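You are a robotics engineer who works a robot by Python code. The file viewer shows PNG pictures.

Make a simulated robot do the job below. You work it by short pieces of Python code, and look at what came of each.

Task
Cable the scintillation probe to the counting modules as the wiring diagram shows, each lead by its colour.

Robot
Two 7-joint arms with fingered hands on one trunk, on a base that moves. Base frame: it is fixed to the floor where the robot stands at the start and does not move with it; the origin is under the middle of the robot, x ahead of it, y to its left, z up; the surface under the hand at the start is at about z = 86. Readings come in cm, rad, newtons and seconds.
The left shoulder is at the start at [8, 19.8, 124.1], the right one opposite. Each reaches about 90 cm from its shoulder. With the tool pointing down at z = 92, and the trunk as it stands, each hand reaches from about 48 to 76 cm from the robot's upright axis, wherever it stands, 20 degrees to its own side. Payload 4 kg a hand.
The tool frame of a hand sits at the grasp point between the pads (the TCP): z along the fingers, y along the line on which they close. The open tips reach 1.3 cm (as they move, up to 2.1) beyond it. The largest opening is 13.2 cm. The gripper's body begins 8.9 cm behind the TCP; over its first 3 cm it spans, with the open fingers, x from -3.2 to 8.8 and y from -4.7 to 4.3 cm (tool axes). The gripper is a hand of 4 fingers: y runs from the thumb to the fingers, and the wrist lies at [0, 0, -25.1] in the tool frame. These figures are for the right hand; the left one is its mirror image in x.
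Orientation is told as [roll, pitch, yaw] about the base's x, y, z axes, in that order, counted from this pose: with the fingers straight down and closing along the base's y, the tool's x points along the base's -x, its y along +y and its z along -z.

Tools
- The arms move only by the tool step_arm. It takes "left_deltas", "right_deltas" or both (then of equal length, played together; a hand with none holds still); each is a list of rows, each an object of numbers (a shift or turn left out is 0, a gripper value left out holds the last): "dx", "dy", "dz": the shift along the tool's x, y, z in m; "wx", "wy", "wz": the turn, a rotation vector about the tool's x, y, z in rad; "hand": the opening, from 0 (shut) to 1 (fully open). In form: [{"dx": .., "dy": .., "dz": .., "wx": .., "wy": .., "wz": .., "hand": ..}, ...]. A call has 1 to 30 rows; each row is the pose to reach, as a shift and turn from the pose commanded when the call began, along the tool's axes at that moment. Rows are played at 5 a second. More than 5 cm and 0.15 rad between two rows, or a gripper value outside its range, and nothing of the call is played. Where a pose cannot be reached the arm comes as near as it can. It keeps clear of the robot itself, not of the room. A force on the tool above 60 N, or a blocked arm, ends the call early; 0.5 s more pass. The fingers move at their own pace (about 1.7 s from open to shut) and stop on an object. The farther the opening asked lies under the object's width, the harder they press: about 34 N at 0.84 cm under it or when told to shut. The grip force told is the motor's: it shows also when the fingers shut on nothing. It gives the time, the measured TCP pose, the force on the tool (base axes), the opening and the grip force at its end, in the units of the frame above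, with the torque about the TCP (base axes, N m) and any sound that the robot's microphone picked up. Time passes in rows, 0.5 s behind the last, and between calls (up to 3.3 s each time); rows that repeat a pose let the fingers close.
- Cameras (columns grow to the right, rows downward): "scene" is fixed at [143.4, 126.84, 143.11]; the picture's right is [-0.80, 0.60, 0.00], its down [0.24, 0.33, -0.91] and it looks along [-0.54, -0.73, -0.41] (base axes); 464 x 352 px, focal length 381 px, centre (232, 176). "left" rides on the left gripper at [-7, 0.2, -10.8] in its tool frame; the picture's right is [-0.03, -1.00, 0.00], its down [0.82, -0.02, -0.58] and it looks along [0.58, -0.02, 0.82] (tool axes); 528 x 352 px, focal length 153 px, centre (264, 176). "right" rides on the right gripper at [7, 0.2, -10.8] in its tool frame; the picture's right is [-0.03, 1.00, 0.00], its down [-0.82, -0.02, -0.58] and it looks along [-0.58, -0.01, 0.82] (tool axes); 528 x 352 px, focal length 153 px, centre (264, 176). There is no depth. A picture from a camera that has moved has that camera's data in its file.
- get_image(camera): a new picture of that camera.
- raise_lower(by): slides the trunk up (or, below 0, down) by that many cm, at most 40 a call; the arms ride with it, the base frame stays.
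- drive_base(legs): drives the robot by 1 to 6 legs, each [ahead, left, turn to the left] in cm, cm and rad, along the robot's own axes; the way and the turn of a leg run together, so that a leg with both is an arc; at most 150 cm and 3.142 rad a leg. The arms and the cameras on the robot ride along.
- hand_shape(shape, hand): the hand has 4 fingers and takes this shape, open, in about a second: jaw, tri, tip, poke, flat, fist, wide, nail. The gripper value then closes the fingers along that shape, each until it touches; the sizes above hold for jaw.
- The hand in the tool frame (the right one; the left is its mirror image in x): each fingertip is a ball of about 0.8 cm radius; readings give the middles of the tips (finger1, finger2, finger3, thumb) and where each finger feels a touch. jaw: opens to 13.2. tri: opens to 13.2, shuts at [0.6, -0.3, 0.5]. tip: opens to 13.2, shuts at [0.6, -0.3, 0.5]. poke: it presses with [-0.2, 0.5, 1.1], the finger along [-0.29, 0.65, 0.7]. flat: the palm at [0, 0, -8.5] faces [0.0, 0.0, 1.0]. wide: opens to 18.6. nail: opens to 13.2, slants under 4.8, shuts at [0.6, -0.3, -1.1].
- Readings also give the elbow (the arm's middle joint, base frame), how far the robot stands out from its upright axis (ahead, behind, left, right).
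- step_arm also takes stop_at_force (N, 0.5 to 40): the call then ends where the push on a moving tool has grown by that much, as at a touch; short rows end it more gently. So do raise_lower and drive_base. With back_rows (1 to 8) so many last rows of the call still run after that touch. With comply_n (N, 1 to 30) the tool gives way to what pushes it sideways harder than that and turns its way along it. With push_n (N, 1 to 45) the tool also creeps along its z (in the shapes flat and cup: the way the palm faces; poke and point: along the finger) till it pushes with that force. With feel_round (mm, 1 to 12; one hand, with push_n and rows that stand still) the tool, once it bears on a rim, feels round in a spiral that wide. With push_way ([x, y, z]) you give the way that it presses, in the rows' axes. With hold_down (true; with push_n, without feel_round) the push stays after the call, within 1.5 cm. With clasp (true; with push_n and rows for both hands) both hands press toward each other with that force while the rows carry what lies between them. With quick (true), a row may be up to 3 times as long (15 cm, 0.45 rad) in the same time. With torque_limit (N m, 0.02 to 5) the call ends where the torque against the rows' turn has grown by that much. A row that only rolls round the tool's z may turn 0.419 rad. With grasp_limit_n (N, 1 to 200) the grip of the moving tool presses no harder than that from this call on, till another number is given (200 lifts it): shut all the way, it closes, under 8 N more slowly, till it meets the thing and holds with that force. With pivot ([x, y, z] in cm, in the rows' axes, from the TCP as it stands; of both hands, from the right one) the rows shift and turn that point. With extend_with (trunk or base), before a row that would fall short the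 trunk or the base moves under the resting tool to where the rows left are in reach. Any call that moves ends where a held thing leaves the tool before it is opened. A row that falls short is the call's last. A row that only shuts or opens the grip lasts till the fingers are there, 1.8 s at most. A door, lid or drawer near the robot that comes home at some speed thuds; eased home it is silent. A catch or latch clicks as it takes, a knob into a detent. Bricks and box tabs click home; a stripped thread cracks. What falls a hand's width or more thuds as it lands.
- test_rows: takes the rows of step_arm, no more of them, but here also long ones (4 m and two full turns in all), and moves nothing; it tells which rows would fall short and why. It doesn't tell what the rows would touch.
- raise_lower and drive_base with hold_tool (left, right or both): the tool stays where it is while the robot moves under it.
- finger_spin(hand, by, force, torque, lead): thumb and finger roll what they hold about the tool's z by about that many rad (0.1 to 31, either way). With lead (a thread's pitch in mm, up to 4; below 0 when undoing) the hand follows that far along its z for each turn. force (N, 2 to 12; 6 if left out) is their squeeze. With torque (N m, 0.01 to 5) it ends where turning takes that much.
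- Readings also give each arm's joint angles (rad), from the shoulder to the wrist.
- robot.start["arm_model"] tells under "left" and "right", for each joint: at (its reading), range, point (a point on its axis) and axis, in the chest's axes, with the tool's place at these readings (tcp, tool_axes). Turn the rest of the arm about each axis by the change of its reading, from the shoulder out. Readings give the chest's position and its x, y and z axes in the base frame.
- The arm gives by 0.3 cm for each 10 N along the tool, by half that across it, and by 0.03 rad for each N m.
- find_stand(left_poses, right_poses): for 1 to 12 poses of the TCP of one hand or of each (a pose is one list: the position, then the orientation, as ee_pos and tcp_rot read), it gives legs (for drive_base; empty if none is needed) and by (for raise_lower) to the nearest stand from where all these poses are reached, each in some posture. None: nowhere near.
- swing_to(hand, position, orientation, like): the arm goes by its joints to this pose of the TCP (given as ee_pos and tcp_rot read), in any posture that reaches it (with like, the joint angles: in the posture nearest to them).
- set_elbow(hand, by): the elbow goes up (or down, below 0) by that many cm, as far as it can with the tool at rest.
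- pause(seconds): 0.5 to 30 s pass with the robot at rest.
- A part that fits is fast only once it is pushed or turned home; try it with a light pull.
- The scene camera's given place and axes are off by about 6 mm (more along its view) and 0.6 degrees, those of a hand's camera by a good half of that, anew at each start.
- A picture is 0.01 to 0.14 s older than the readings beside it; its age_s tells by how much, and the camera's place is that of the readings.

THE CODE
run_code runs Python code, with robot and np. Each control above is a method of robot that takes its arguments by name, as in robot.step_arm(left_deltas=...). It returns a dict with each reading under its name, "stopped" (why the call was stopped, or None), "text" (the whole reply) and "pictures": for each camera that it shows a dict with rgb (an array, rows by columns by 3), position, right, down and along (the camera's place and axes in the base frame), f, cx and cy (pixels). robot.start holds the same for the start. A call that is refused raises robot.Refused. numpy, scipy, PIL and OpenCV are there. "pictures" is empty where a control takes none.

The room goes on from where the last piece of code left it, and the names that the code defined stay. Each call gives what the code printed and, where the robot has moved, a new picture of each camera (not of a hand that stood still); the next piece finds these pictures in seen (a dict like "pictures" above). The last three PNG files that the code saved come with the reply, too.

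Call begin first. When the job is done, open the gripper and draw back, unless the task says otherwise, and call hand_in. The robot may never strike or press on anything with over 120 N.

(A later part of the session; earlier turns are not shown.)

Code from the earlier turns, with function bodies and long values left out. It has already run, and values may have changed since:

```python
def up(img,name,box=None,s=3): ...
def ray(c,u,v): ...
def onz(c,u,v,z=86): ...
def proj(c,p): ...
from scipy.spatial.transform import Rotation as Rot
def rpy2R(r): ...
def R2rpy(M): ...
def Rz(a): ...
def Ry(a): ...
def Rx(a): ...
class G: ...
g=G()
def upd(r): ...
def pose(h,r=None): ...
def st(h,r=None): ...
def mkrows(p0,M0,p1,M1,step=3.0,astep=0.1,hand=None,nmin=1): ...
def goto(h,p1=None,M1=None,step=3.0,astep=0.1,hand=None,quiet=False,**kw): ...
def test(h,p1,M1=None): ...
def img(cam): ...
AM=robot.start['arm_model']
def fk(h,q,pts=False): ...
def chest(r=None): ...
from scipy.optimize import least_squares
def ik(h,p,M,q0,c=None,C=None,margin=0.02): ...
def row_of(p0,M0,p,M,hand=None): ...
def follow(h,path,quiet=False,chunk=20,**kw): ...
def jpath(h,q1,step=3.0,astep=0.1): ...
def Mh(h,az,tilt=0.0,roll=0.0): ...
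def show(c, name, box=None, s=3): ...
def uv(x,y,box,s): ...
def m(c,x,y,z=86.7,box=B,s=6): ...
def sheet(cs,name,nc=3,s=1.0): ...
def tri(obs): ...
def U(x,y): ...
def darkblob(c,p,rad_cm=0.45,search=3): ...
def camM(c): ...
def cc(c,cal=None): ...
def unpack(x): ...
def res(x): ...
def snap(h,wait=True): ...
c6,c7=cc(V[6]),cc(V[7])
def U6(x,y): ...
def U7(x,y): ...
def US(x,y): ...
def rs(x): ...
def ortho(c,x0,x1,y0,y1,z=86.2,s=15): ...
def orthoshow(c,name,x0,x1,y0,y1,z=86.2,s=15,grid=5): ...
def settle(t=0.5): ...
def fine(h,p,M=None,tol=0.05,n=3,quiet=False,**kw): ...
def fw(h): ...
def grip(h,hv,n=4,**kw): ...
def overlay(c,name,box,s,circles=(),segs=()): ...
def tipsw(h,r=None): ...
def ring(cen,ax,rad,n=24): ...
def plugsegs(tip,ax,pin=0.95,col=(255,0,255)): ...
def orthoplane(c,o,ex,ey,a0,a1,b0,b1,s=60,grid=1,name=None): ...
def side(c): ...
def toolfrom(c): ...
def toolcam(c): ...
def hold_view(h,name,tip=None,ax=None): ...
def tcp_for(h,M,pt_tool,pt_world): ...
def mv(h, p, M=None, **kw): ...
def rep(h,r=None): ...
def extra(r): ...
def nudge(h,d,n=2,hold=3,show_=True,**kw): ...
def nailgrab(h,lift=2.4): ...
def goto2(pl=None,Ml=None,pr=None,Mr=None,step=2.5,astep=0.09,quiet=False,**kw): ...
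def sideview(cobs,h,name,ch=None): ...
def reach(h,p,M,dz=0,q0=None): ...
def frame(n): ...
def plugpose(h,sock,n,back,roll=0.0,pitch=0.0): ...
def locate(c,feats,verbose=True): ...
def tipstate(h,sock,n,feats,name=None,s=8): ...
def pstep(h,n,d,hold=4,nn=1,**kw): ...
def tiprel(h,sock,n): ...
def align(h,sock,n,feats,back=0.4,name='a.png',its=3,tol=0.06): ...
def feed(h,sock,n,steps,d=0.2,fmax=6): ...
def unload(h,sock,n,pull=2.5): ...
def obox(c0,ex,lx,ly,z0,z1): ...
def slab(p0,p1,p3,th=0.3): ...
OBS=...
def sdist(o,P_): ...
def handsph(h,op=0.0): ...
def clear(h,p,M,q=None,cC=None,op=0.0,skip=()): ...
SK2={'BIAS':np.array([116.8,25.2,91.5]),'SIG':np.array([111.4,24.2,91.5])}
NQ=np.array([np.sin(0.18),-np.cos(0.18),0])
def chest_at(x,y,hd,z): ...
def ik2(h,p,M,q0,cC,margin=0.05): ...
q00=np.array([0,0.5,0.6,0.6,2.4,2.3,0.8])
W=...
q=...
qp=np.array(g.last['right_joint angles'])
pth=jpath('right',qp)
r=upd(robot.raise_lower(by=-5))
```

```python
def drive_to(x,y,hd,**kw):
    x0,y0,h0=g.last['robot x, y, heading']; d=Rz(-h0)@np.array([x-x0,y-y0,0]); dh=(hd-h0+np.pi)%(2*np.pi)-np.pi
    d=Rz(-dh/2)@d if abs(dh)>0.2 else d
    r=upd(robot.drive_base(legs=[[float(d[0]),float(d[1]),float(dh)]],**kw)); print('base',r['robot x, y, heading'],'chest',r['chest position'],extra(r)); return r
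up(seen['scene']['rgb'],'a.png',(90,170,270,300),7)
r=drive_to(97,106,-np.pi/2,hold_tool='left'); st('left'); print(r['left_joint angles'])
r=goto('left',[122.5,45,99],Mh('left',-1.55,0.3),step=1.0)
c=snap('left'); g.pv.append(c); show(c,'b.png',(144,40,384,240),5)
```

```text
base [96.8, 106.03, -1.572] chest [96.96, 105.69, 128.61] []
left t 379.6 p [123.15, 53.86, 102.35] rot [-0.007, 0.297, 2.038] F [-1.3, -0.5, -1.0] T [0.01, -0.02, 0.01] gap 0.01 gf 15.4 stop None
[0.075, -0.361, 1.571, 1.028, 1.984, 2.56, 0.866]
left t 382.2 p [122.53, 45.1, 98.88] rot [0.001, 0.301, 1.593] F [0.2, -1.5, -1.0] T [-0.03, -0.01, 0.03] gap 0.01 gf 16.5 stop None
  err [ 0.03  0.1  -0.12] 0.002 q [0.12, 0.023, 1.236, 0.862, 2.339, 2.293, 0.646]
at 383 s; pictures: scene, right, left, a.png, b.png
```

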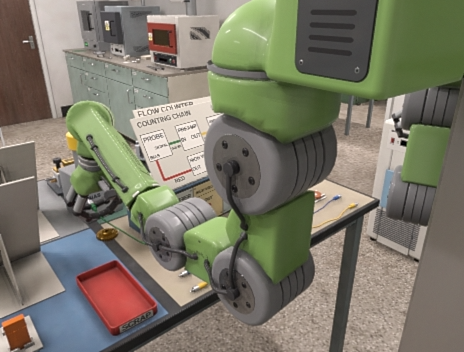

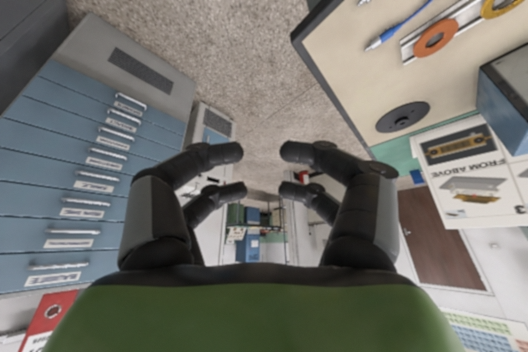

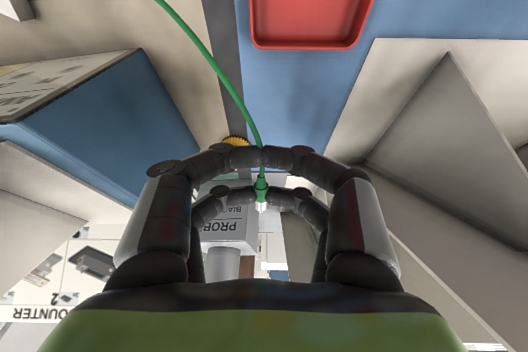

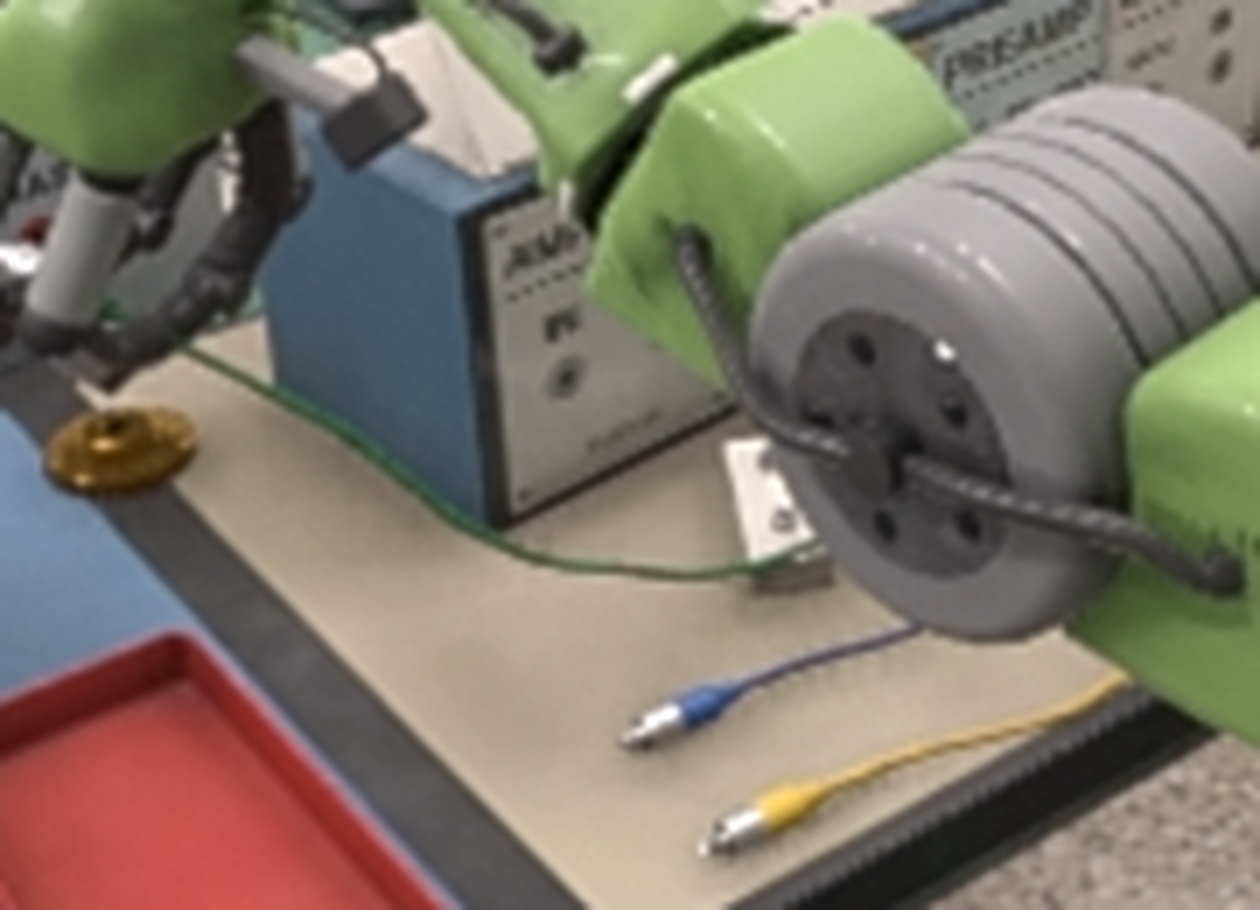

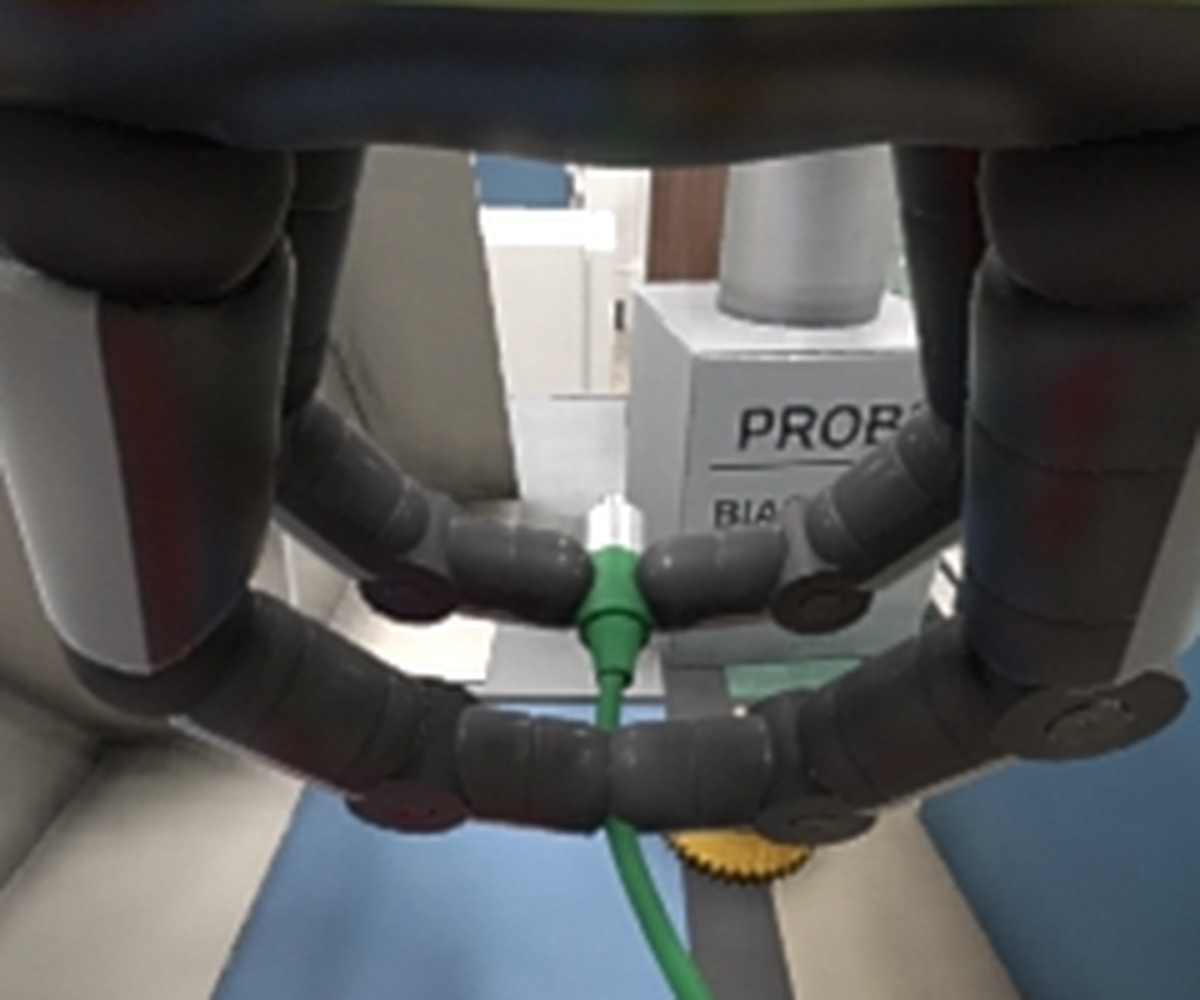

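```python
Mo=Mh('right',-0.7,0.25)
for p in ([84,56,104],[80,57,104],[76,58,104]): print(p,reach('right',p,Mo))
q,e=ik2('right',[80,57,105],Mo,np.array([0,0,1.4,0.9,2.3,2.5,0.0]),chest(),0.03); print(q,e)
pth=jpath('right',q); print([p.round(0).tolist() for p,M in pth[::4]], min(clear('right',p,M)[0] for p,M in pth))
r=follow('right',pth)
c=snap('right'); show(c,'a.png',(60,90,460,340),3.5)
```

```text
[84, 56, 104] (array([-0.06, -0.32,  1.66,  0.91,  2.06,  2.85, -0.41]), np.float64(0.0))
[80, 57, 104] (array([ 0.05, -0.39,  1.66,  0.97,  2.07,  2.86, -0.51]), np.float64(0.85))
[76, 58, 104] (array([ 0.16, -0.43,  1.66,  1.01,  2.09,  2.86, -0.61]), np.float64(1.62))
[ 0.04482624 -0.37188008  1.62806     1.00277298  2.10121533  2.83234
 -0.47989873] 2.0308008148567884
[[40.0, 72.0, 109.0], [48.0, 64.0, 107.0], [58.0, 58.0, 106.0], [69.0, 56.0, 105.0], [80.0, 56.0, 104.0]] (8.6, 'crate', 'dip')
right t 387.4 p [80.2, 56.02, 103.59] rot [-0.027, -0.28, -0.707] F [-0.6, 0.2, -0.5] T [-0.01, -0.02, 0.0] gap 2.54 gf 0.1 stop None
  q [0.054, -0.403, 1.637, 1.023, 2.121, 2.812, -0.463]
at 388 s; pictures: scene, right, a.png
```

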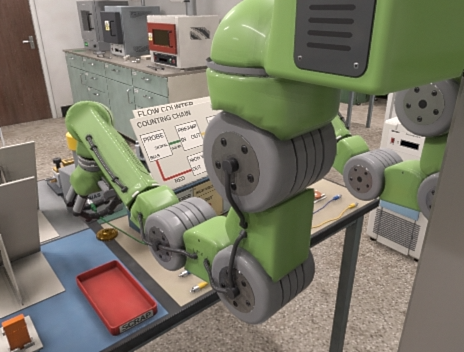

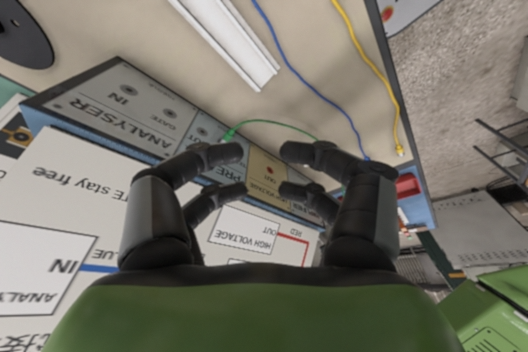

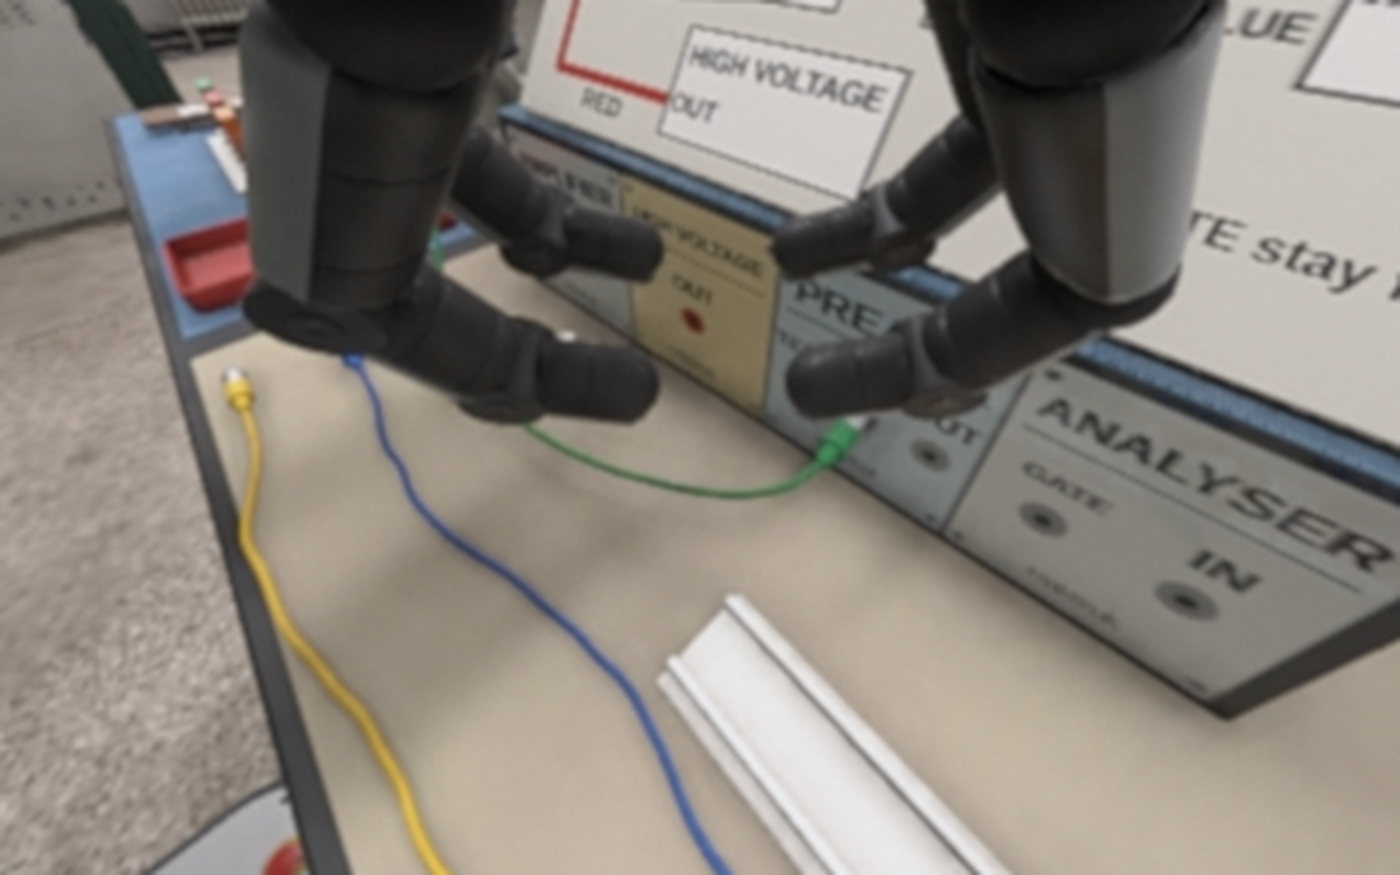

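```python
r=upd(robot.hand_shape(shape='jaw',hand='right'))
r=grip('right',1.0,n=3)
r=goto('right',[86,57,102],Mh('right',-0.35,0.25))
c=snap('right'); show(c,'a.png',(144,100,384,300),5.5)
```

```text
right t 389.5 p [80.18, 56.03, 103.64] rot [-0.028, -0.278, -0.698] F [1.0, -0.5, -0.7] T [-0.02, 0.03, 0.0] gap 13.16 gf 0.0 stop None
  tips [[1.8, 7.42, 0.51], [-1.79, 7.4, 0.47], [-1.78, -7.4, 0.53], [1.89, -7.35, 0.56]] ['left_touch: [-, [1.8, 0.53, -0.76], [1.62, -0.51, -0.95], -]']
right t 390.7 p [86.09, 56.99, 101.88] rot [-0.003, -0.25, -0.348] F [0.7, 0.5, 0.9] T [0.0, 0.01, 0.0] gap 13.16 gf 0.1 stop None
  err [ 0.09 -0.01 -0.12] 0.003 q [-0.073, -0.354, 1.651, 0.887, 2.117, 2.848, -0.724]
at 391 s; pictures: scene, right, a.png
```

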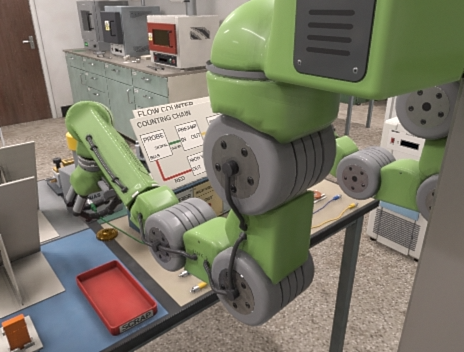

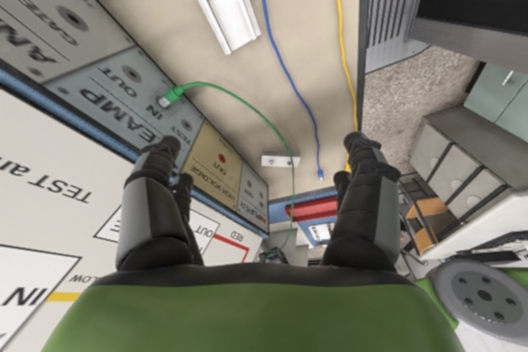

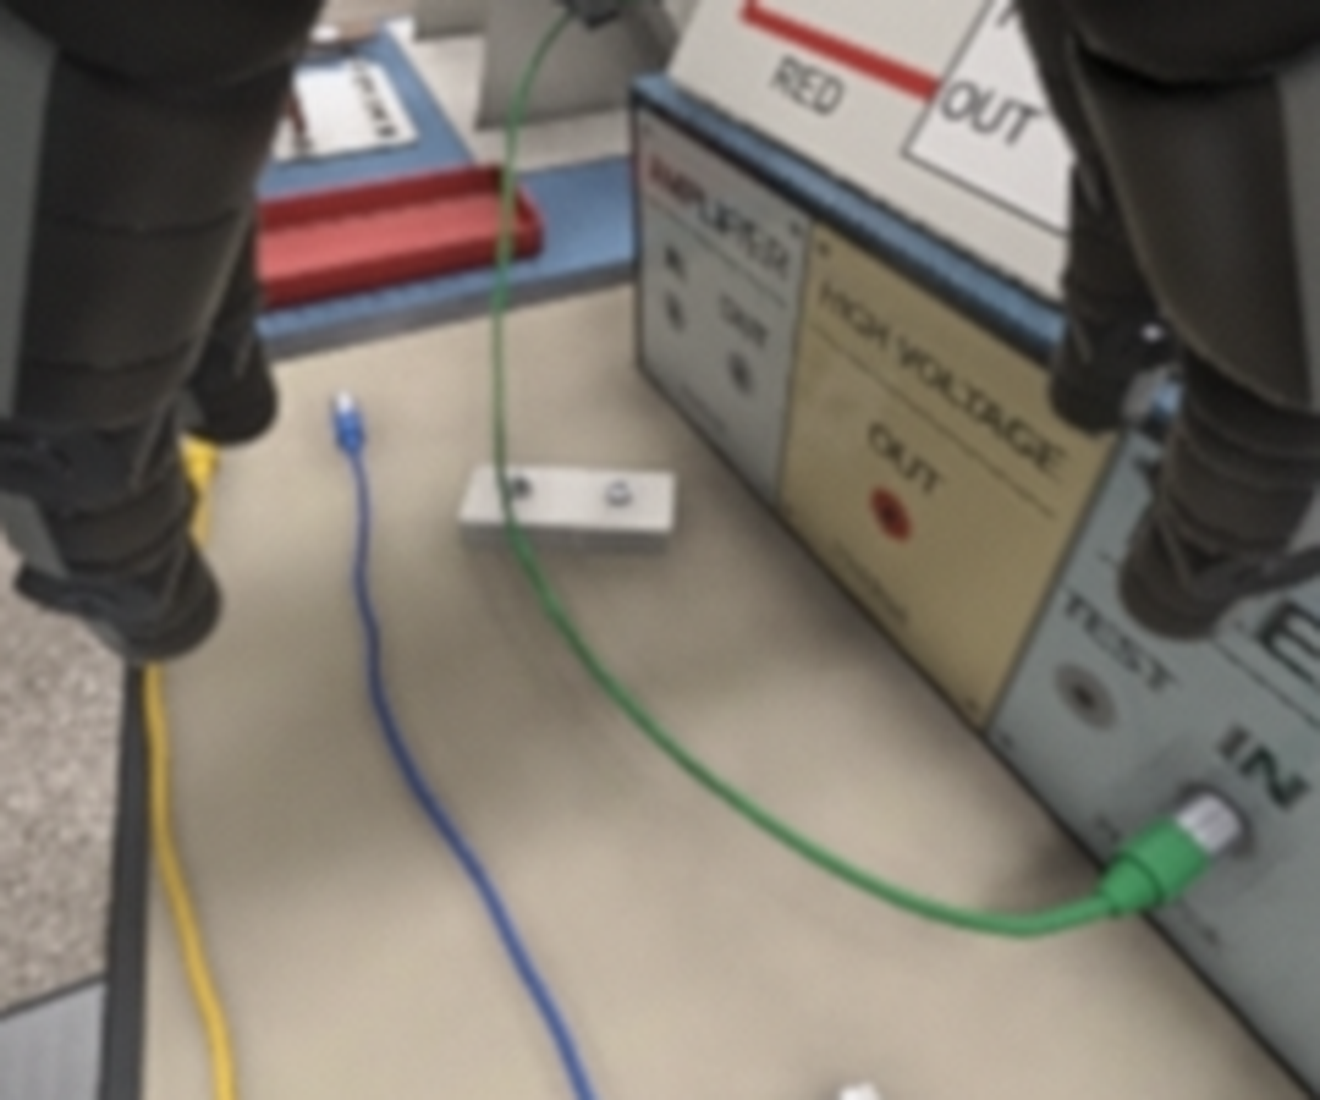

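```python
def watch(name,box=(144,80,384,300),s=4):
    c=snap('right',False); show(c,name,box,s); return c
r=goto('left',[123.5,44,109],Mh('left',-1.45,0.4),step=1.0); watch('a.png')
r=goto('left',[123,37,107],Mh('left',-1.55,0.3),step=1.0); watch('b.png')
c=snap('left'); g.pv.append(c)
```

```text
left t 393.8 p [123.4, 43.74, 109.08] rot [0.0, 0.395, 1.684] F [0.2, -0.2, -0.3] T [-0.01, -0.05, 0.02] gap 0.01 gf 15.8 stop None
  err [-0.1  -0.26  0.08] 0.009 q [0.12, 0.147, 1.367, 0.792, 2.196, 2.454, 0.613]
left t 396.0 p [123.13, 37.11, 107.12] rot [-0.002, 0.302, 1.593] F [-0.8, 0.2, -1.2] T [0.02, 0.03, 0.01] gap 0.01 gf 15.9 stop None
  err [0.13 0.11 0.12] 0.003 q [0.11, 0.541, 1.03, 0.557, 2.327, 2.297, 0.651]
at 397 s; pictures: scene, left, a.png, b.png
```

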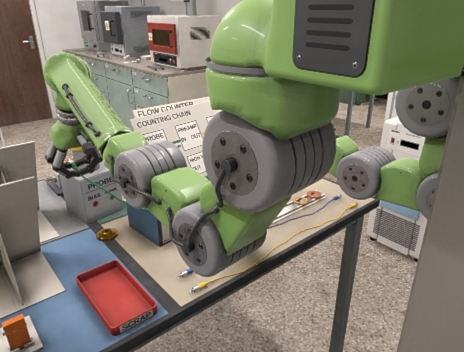

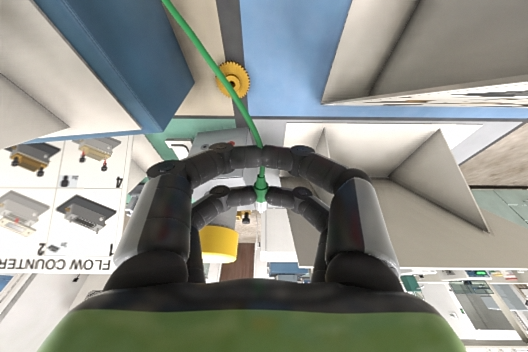

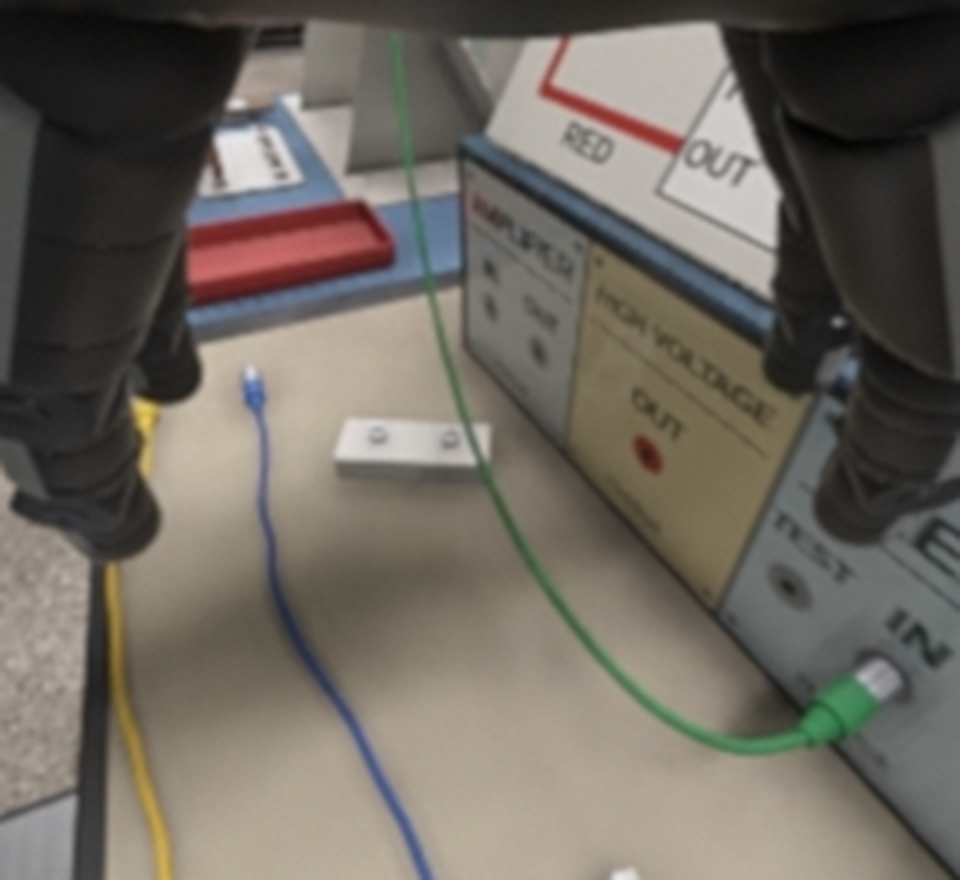

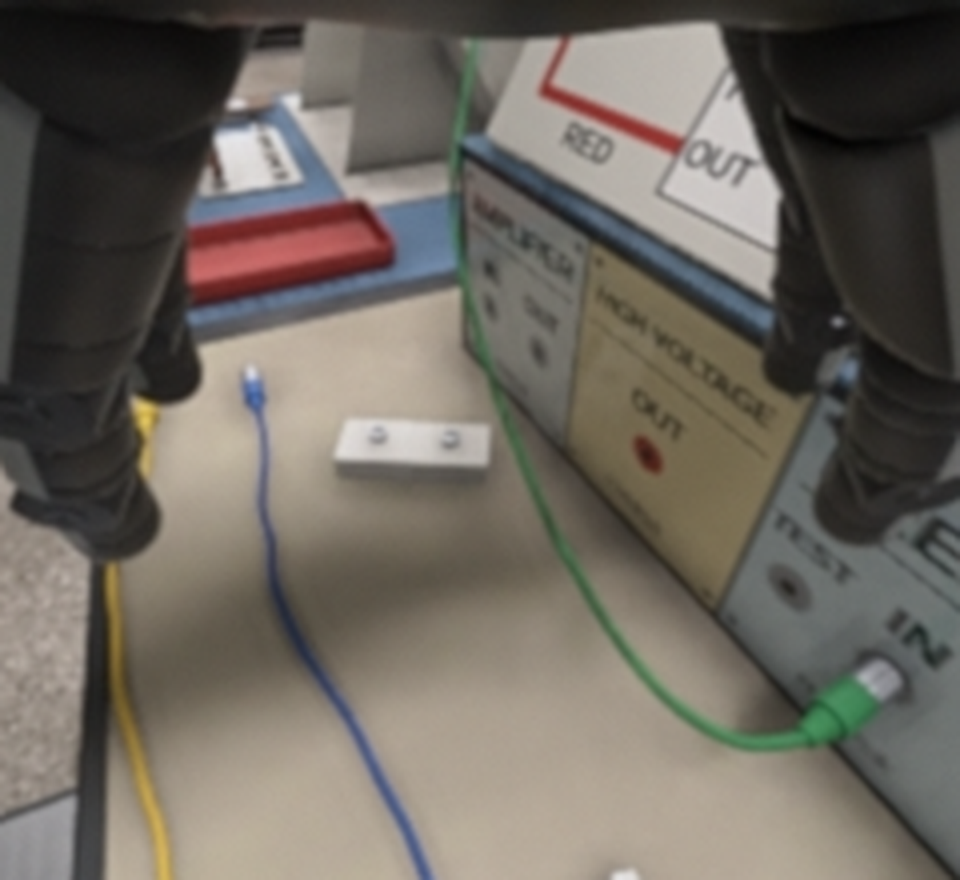

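```python
for p,M in [([121,36,99],Mh('left',-1.65,0.2)),([120.5,35.5,93.5],Mh('left',-1.7,0.15))]:
    print(reach('left',p,M),clear('left',np.array(p),M))
r=goto('left',[121,36,99],Mh('left',-1.65,0.2),step=1.0); g.pv.append(snap('left'))
r=goto('left',[120.5,35.5,93.5],Mh('left',-1.7,0.15),step=1.0); g.pv.append(snap('left')); watch('c.png')
show(g.pv[-2],'a.png',(184,60,344,220),7); show(g.pv[-1],'b.png',(184,60,344,220),7)
```

```text
(array([0.08, 0.63, 0.79, 0.49, 2.44, 2.13, 0.68]), np.float64(0.0)) [(4.9, 'crate', 'pip'), (5.6, 'card2', 'pip'), (6.3, 'cardbase', 'pip')]
(array([0.07, 0.71, 0.62, 0.45, 2.52, 1.99, 0.71]), np.float64(0.0)) [(3.0, 'crate', 'pip'), (5.1, 'cardbase', 'pip'), (5.9, 'gear', 'tip')]
left t 398.8 p [120.84, 35.89, 98.86] rot [-0.004, 0.207, 1.49] F [0.4, -0.7, 0.1] T [-0.01, -0.02, -0.02] gap 0.01 gf 16.0 stop None
  err [-0.16 -0.11 -0.14] 0.008 q [0.075, 0.614, 0.801, 0.522, 2.426, 2.145, 0.677]
left t 400.9 p [120.53, 35.48, 93.72] rot [0.0, 0.152, 1.447] F [0.1, -0.3, -0.2] T [0.01, 0.03, 0.01] gap 0.01 gf 16.1 stop None
  err [ 0.03 -0.02  0.22] 0.006 q [0.068, 0.689, 0.628, 0.482, 2.496, 2.023, 0.705]
at 401 s; pictures: scene, left, c.png, a.png, b.png
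```

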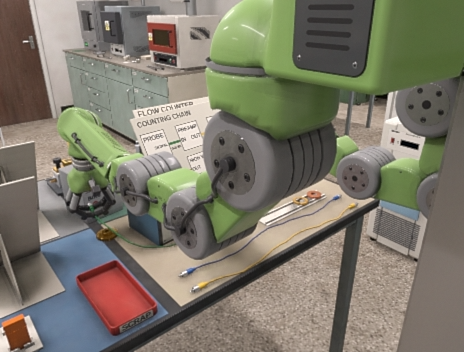

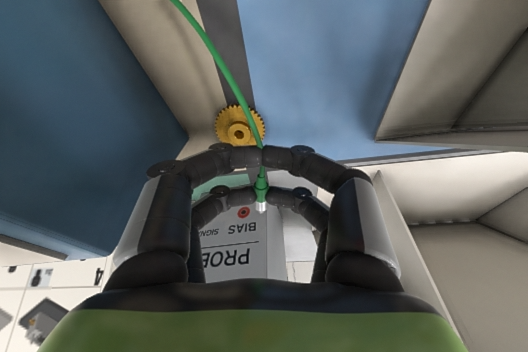

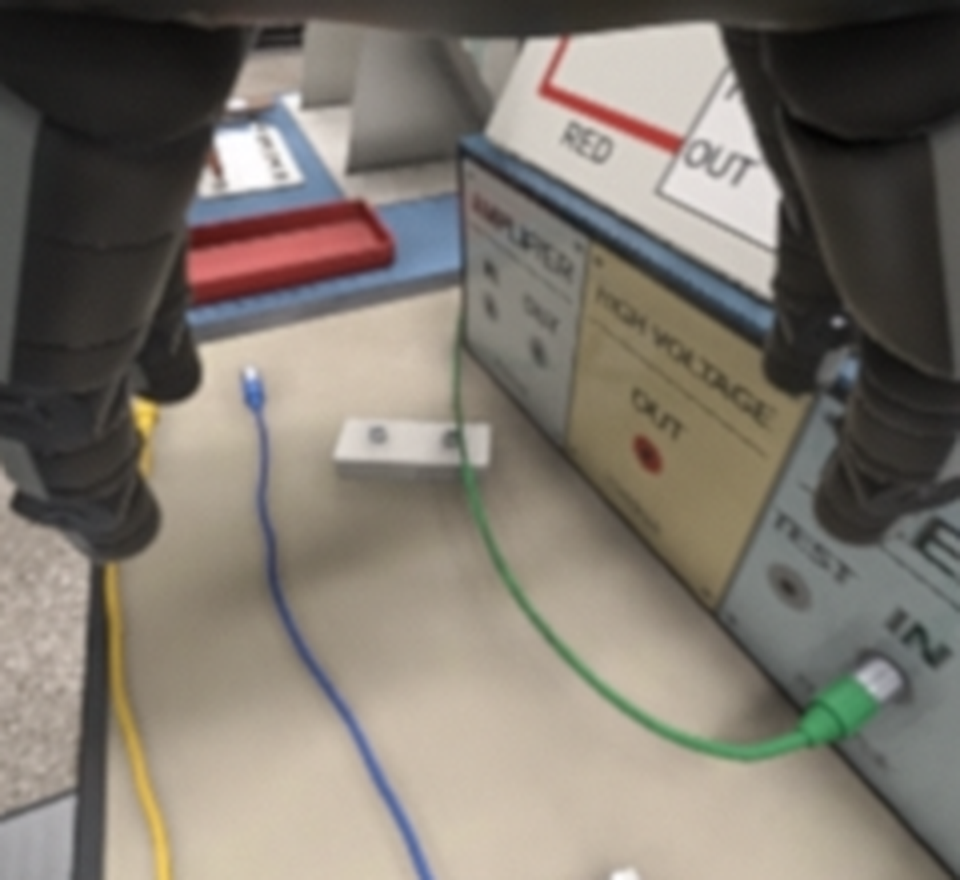

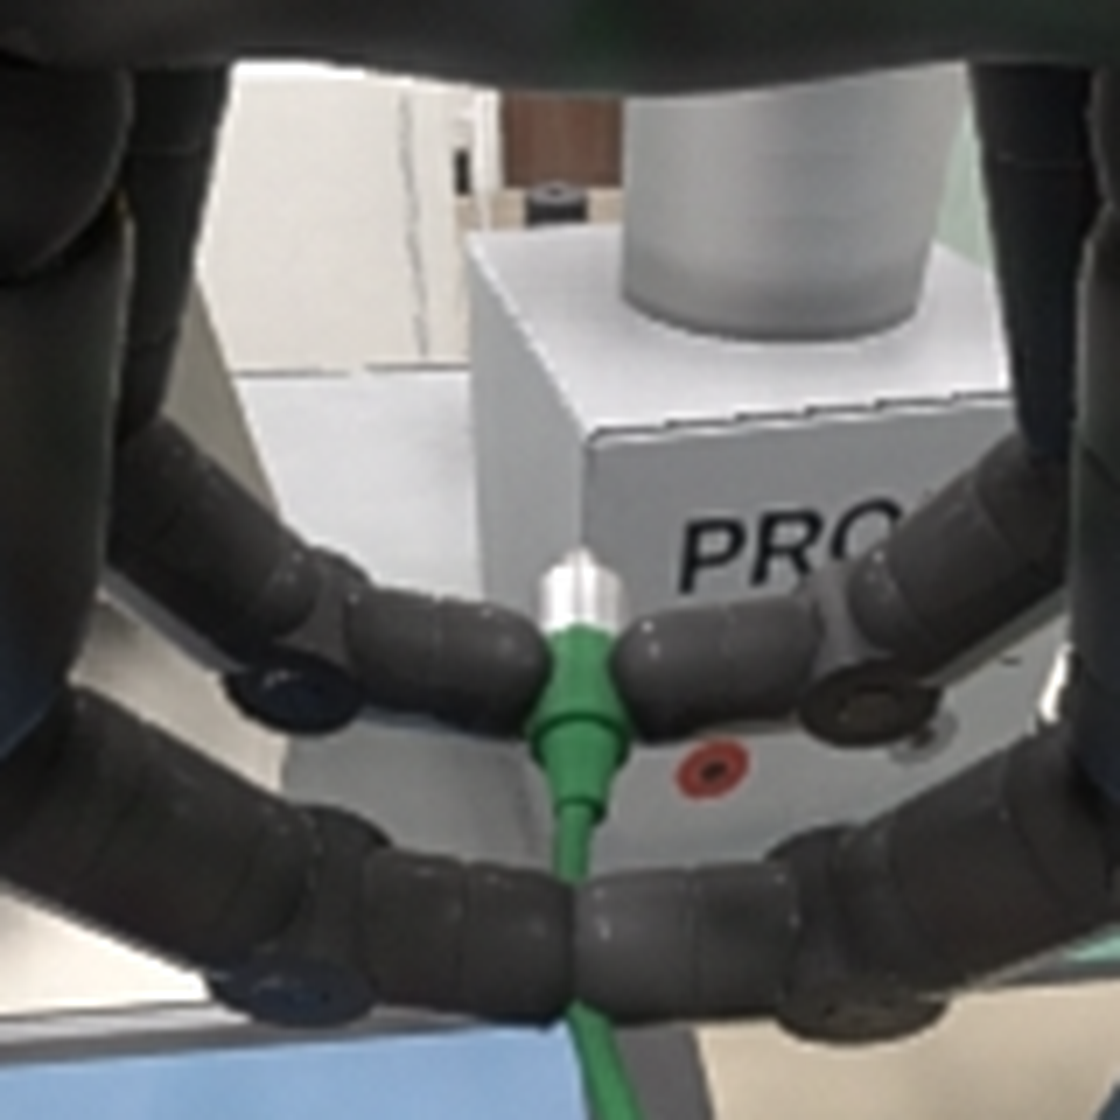

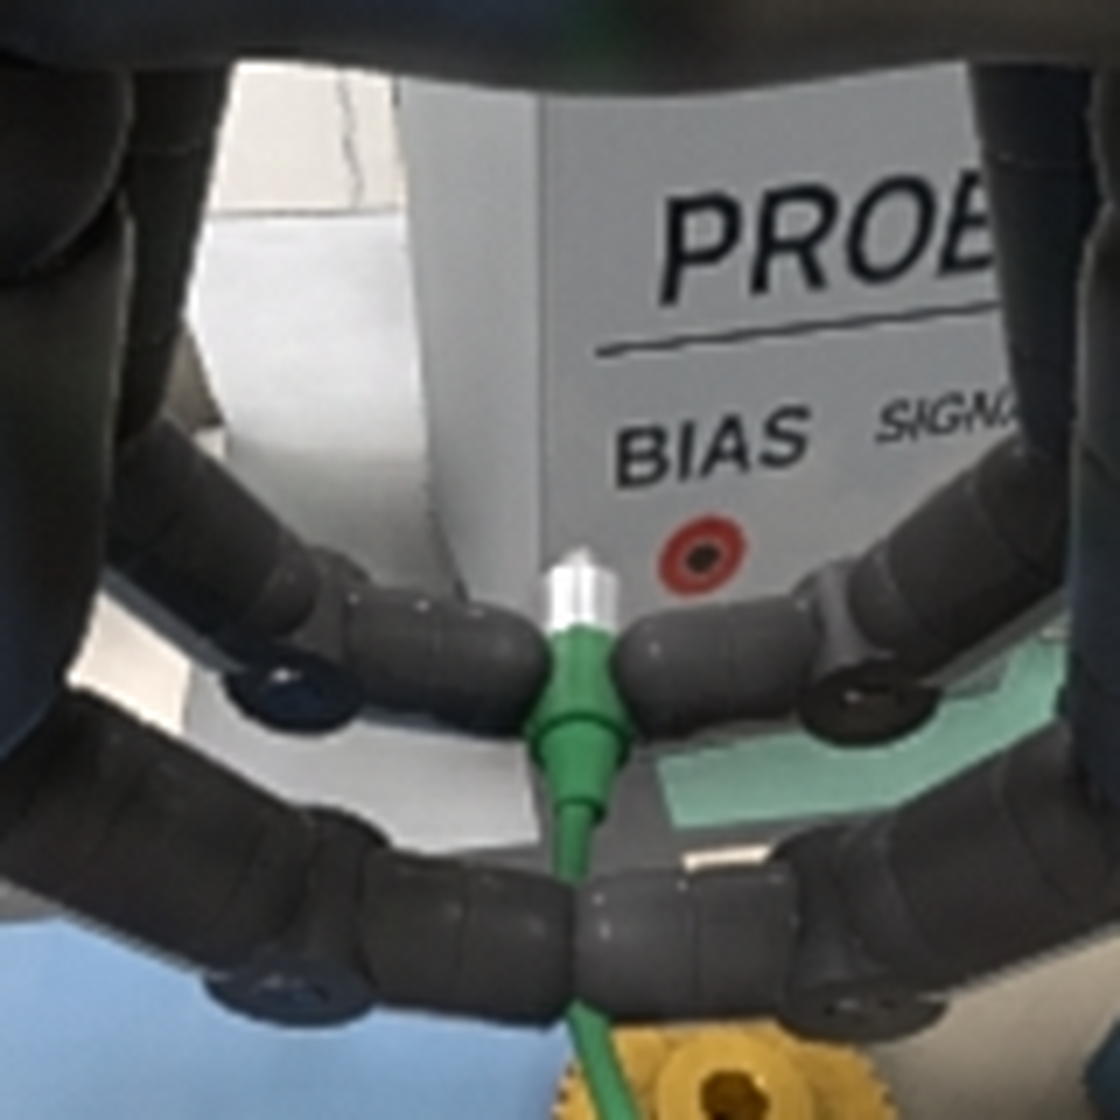

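```python
ca,cb=g.pv[-2],g.pv[-1]
def U5(x,y): return uv(x,y,(184,60),7)
a,b=onz(ca,*U5(590,436),100),onz(ca,*U5(1000,398),100); print(a.round(2),b.round(2),np.arctan2(*(a-b)[[1,0]]))
a2=onz(ca,*U5(468,238),100); print(a2.round(2),np.arctan2(*(a-a2)[[1,0]])-np.pi/2)
a,b=onz(cb,*U5(598,353),95.5),onz(cb,*U5(995,305),95.5); print(a.round(2),b.round(2),np.arctan2(*(a-b)[[1,0]]))
oB=[(c6,U6(823,364)),(c7,U7(731,479)),(ca,U5(713,769)),(cb,U5(703,556))]
oS=[(c6,U6(882,358)),(c7,U7(782,476)),(ca,U5(924,738))]
for o in (oB,oS):
    X_,e=tri(o); print(X_.round(2),e,[onz(c_,*q,91.53).round(2) for c_,q in o])
```

```text
[120.12  26.73 100.  ] [112.41  25.41 100.  ] 0.1700182366302061
[122.3   14.68 100.  ] 0.1794882557590054
[119.01  25.27  95.5 ] [111.27  23.74  95.5 ] 0.195865984883994
[116.85  25.55  91.42] [np.float64(0.5), np.float64(0.6), np.float64(0.6), np.float64(0.7)] [array([116.71,  26.11,  91.53]), array([116.98,  25.52,  91.53]), array([116.96,  25.81,  91.53]), array([116.81,  25.59,  91.53])]
[111.55  24.7   91.42] [np.float64(0.3), np.float64(0.4), np.float64(0.4)] [array([111.48,  25.09,  91.53]), array([111.64,  24.73,  91.53]), array([111.66,  24.92,  91.53])]
at 401 s; pictures: none, as the robot has not moved
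```

```python
SK2={'BIAS':np.array([116.87,25.72,91.53]),'SIG':np.array([111.5,24.77,91.53])}
AQ=0.175; NQ=np.array([np.sin(AQ),-np.cos(AQ),0])
OBS['probe']=obox((120.15,26.35),(-np.cos(AQ),-np.sin(AQ)),12,12.2,86,100.1); OBS['tube']=('cyl',np.array([115.3,19.5]),4.3,100,111.5)
qp=np.array([1.15,0.0,1.45,1.3,2.265,2.4,0.175])
cC=chest_at(97,94,-np.pi/2,117); p,M=fk('right',qp); p=cC[0]+cC[1]@p; M=cC[1]@M; print(p,M[:,2],clear('right',p,M,qp,cC,op=6))
r=goto('right',[80,58,103],Mh('right',-0.8,0.35),hand=0.3,quiet=True)
pth=jpath('right',qp); print(min(clear('right',p,M,op=2)[0] for p,M in pth))
r=follow('right',pth); print(r['right_elbow'],r['stands out'])
r=drive_to(97,99,-np.pi/2,hold_tool='left'); st('left'); print(r['left_joint angles'])
r=upd(robot.raise_lower(by=-7,hold_tool='left')); st('left'); print(r['left_joint angles'],r['chest position'],extra(r))
```

```text
[ 30.46872005  64.34419039 112.35420099] [-0.6835636  -0.34355183 -0.64401105] [(10.7, 'table', 'link2'), (29.7, 'crate', 'link2'), (30.8, 'card', 'link2')]
(9.6, 'crate', 'dip')
right t 409.3 p [30.52, 75.72, 124.21] rot [-0.481, -0.749, -2.015] F [-1.4, -0.7, -1.0] T [-0.01, 0.0, -0.01] gap 4.02 gf 0.1 stop None
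  q [1.159, 0.072, 1.312, 1.405, 2.211, 2.489, 0.113]
[60.62, 90.41, 113.04] [73.4, 27.5, 29.7, 70.7]
base [97.43, 98.76, -1.566] chest [97.28, 98.5, 129.63] []
left t 411.6 p [120.53, 35.45, 93.71] rot [0.003, 0.153, 1.439] F [0.5, -0.1, -0.3] T [-0.01, -0.04, 0.0] gap 0.01 gf 16.4 stop None
[0.075, 0.278, 0.948, 0.709, 2.379, 2.236, 0.572]
left t 413.9 p [120.24, 35.42, 93.65] rot [0.003, 0.153, 1.439] F [-0.5, 0.4, -0.6] T [0.04, 0.02, -0.01] gap 0.01 gf 15.7 stop None
[0.075, 0.33, 1.035, 0.677, 2.251, 2.426, 0.447] [97.03, 98.61, 123.82] []
at 414 s; pictures: scene, right
```

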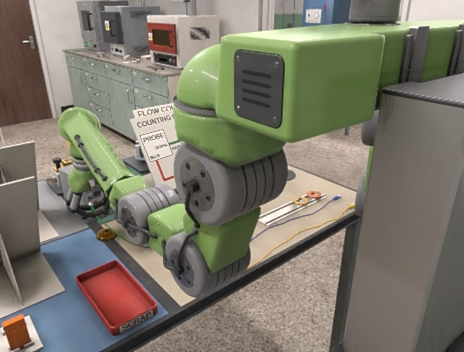

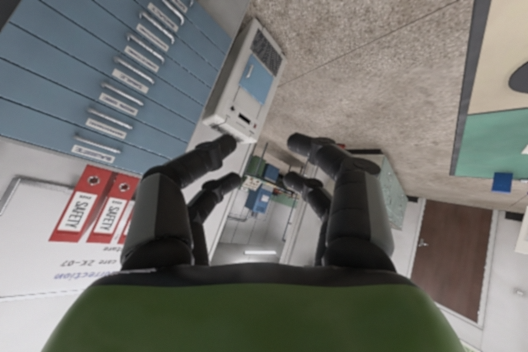

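```python
r=drive_to(97,94.5,-np.pi/2,hold_tool='left'); st('left'); print(r['left_joint angles'])
r=upd(robot.raise_lower(by=-6,hold_tool='left')); st('left'); print(r['left_joint angles'],r['chest position'],extra(r),r['left_elbow'])
LQ=np.cross([0,0,1.],NQ)
AP=[]; q=np.array(r['left_joint angles'])
for lat,up_,back,roll in [(7.5,1.0,2.2,0.1),(6.5,0.5,1.3,0.2),(4,0,1.2,0.35),(2,0,1.0,0.5),(0,0,1.0,0.5),(0,0,-1.0,0.5)]:
    p,M=plugpose('left',SK2['SIG']+LQ*lat+[0,0,up_],NQ,back,-roll); AP.append((p,M))
    q,e=ik2('left',p,M,q,chest(),0.03); print(p.round(1),q.round(2),round(e,2),clear('left',p,M,q))
```

```text
base [96.72, 94.23, -1.57] chest [96.73, 94.08, 123.74] []
left t 415.9 p [120.53, 35.38, 93.74] rot [0.004, 0.152, 1.436] F [-0.6, 0.4, -0.4] T [0.01, 0.0, -0.01] gap 0.01 gf 16.4 stop None
[0.098, 0.103, 1.227, 0.761, 2.18, 2.525, 0.353]
left t 419.0 p [120.62, 35.35, 93.7] rot [0.004, 0.152, 1.436] F [0.0, 0.6, -0.5] T [-0.03, 0.0, -0.01] gap 0.01 gf 16.0 stop None
[0.098, 0.148, 1.311, 0.688, 2.073, 2.656, 0.248] [96.91, 94.07, 120.02] ['right hand out of reach, approached as far as the arm can: row 1'] [118.6, 66.9, 105.12]
[117.6  33.   91.6] [0.07 0.35 1.03 0.7  2.13 2.66 0.61] 0.0 [(0.3, 'crate', 'pip'), (3.4, 'cardbase', 'prox'), (4.1, 'gear', 'tip')]
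[116.7  31.9  91.1] [0.09 0.4  0.93 0.75 2.28 2.62 0.67] 0.0 [(0.4, 'crate', 'pip'), (3.4, 'gear', 'dip'), (3.4, 'probe', 'prox')]
[114.1  31.4  90.7] [0.11 0.41 0.83 0.84 2.49 2.56 0.78] 0.0 [(0.1, 'crate', 'prox'), (2.4, 'gear', 'dip'), (2.6, 'cardbase', 'prox')]
[112.   30.8  90.7] [0.14 0.44 0.69 0.95 2.7  2.5  0.87] 0.0 [(0.0, 'crate', 'prox'), (2.0, 'gear', 'dip'), (2.1, 'cardbase', 'prox')]
[110.1  30.5  90.7] [0.1  0.45 0.68 0.96 2.71 2.46 0.93] 0.0 [(-0.1, 'crate', 'palm'), (1.7, 'cardbase', 'prox'), (2.7, 'gear', 'dip')]
[110.4  28.5  90.7] [0.1  0.54 0.6  0.89 2.75 2.4  0.95] 0.0 [(0.9, 'probe', 'palm'), (1.6, 'crate', 'cam'), (2.6, 'tube', 'palm')]
at 419 s; pictures: scene, right
```

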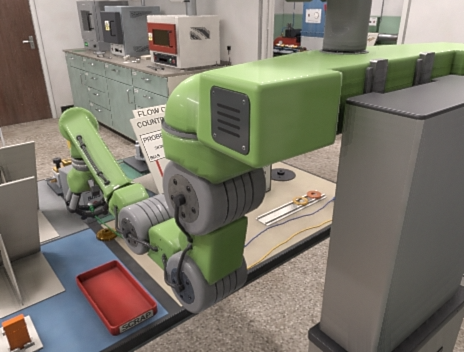

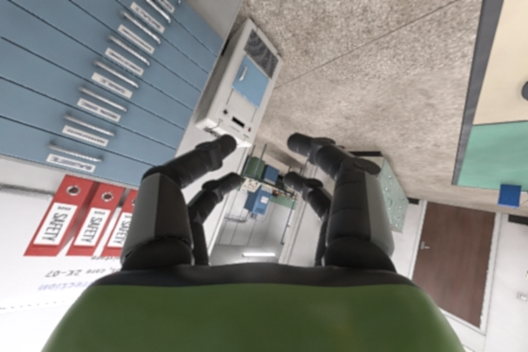

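```python
c=snap('left'); g.pv.append(c)
orthoshow(c,'a.png',104,124,22,44,z=86.0,s=50,grid=1);
orthoshow(g.pv[2],'b.png',102,124,22,44,z=100.0,s=50,grid=1);
t0,a0=g.tip['left']; g.tip['left']=(t0,np.array([1,0,0.02]))
p,M=plugpose('left',SK2['SIG']+LQ*8.0+[0,0,1.0],NQ,2.0,-0.05); print(p,clear('left',p,M),reach('left',p,M))
```

```text
[118.14620883  32.93976212  91.87295372] [(0.7, 'crate', 'pip'), (3.8, 'cardbase', 'prox'), (3.8, 'probe', 'prox')] (array([0.06, 0.42, 1.03, 0.59, 2.04, 2.71, 0.56]), np.float64(0.0))
at 420 s; pictures: scene, a.png, b.png
```

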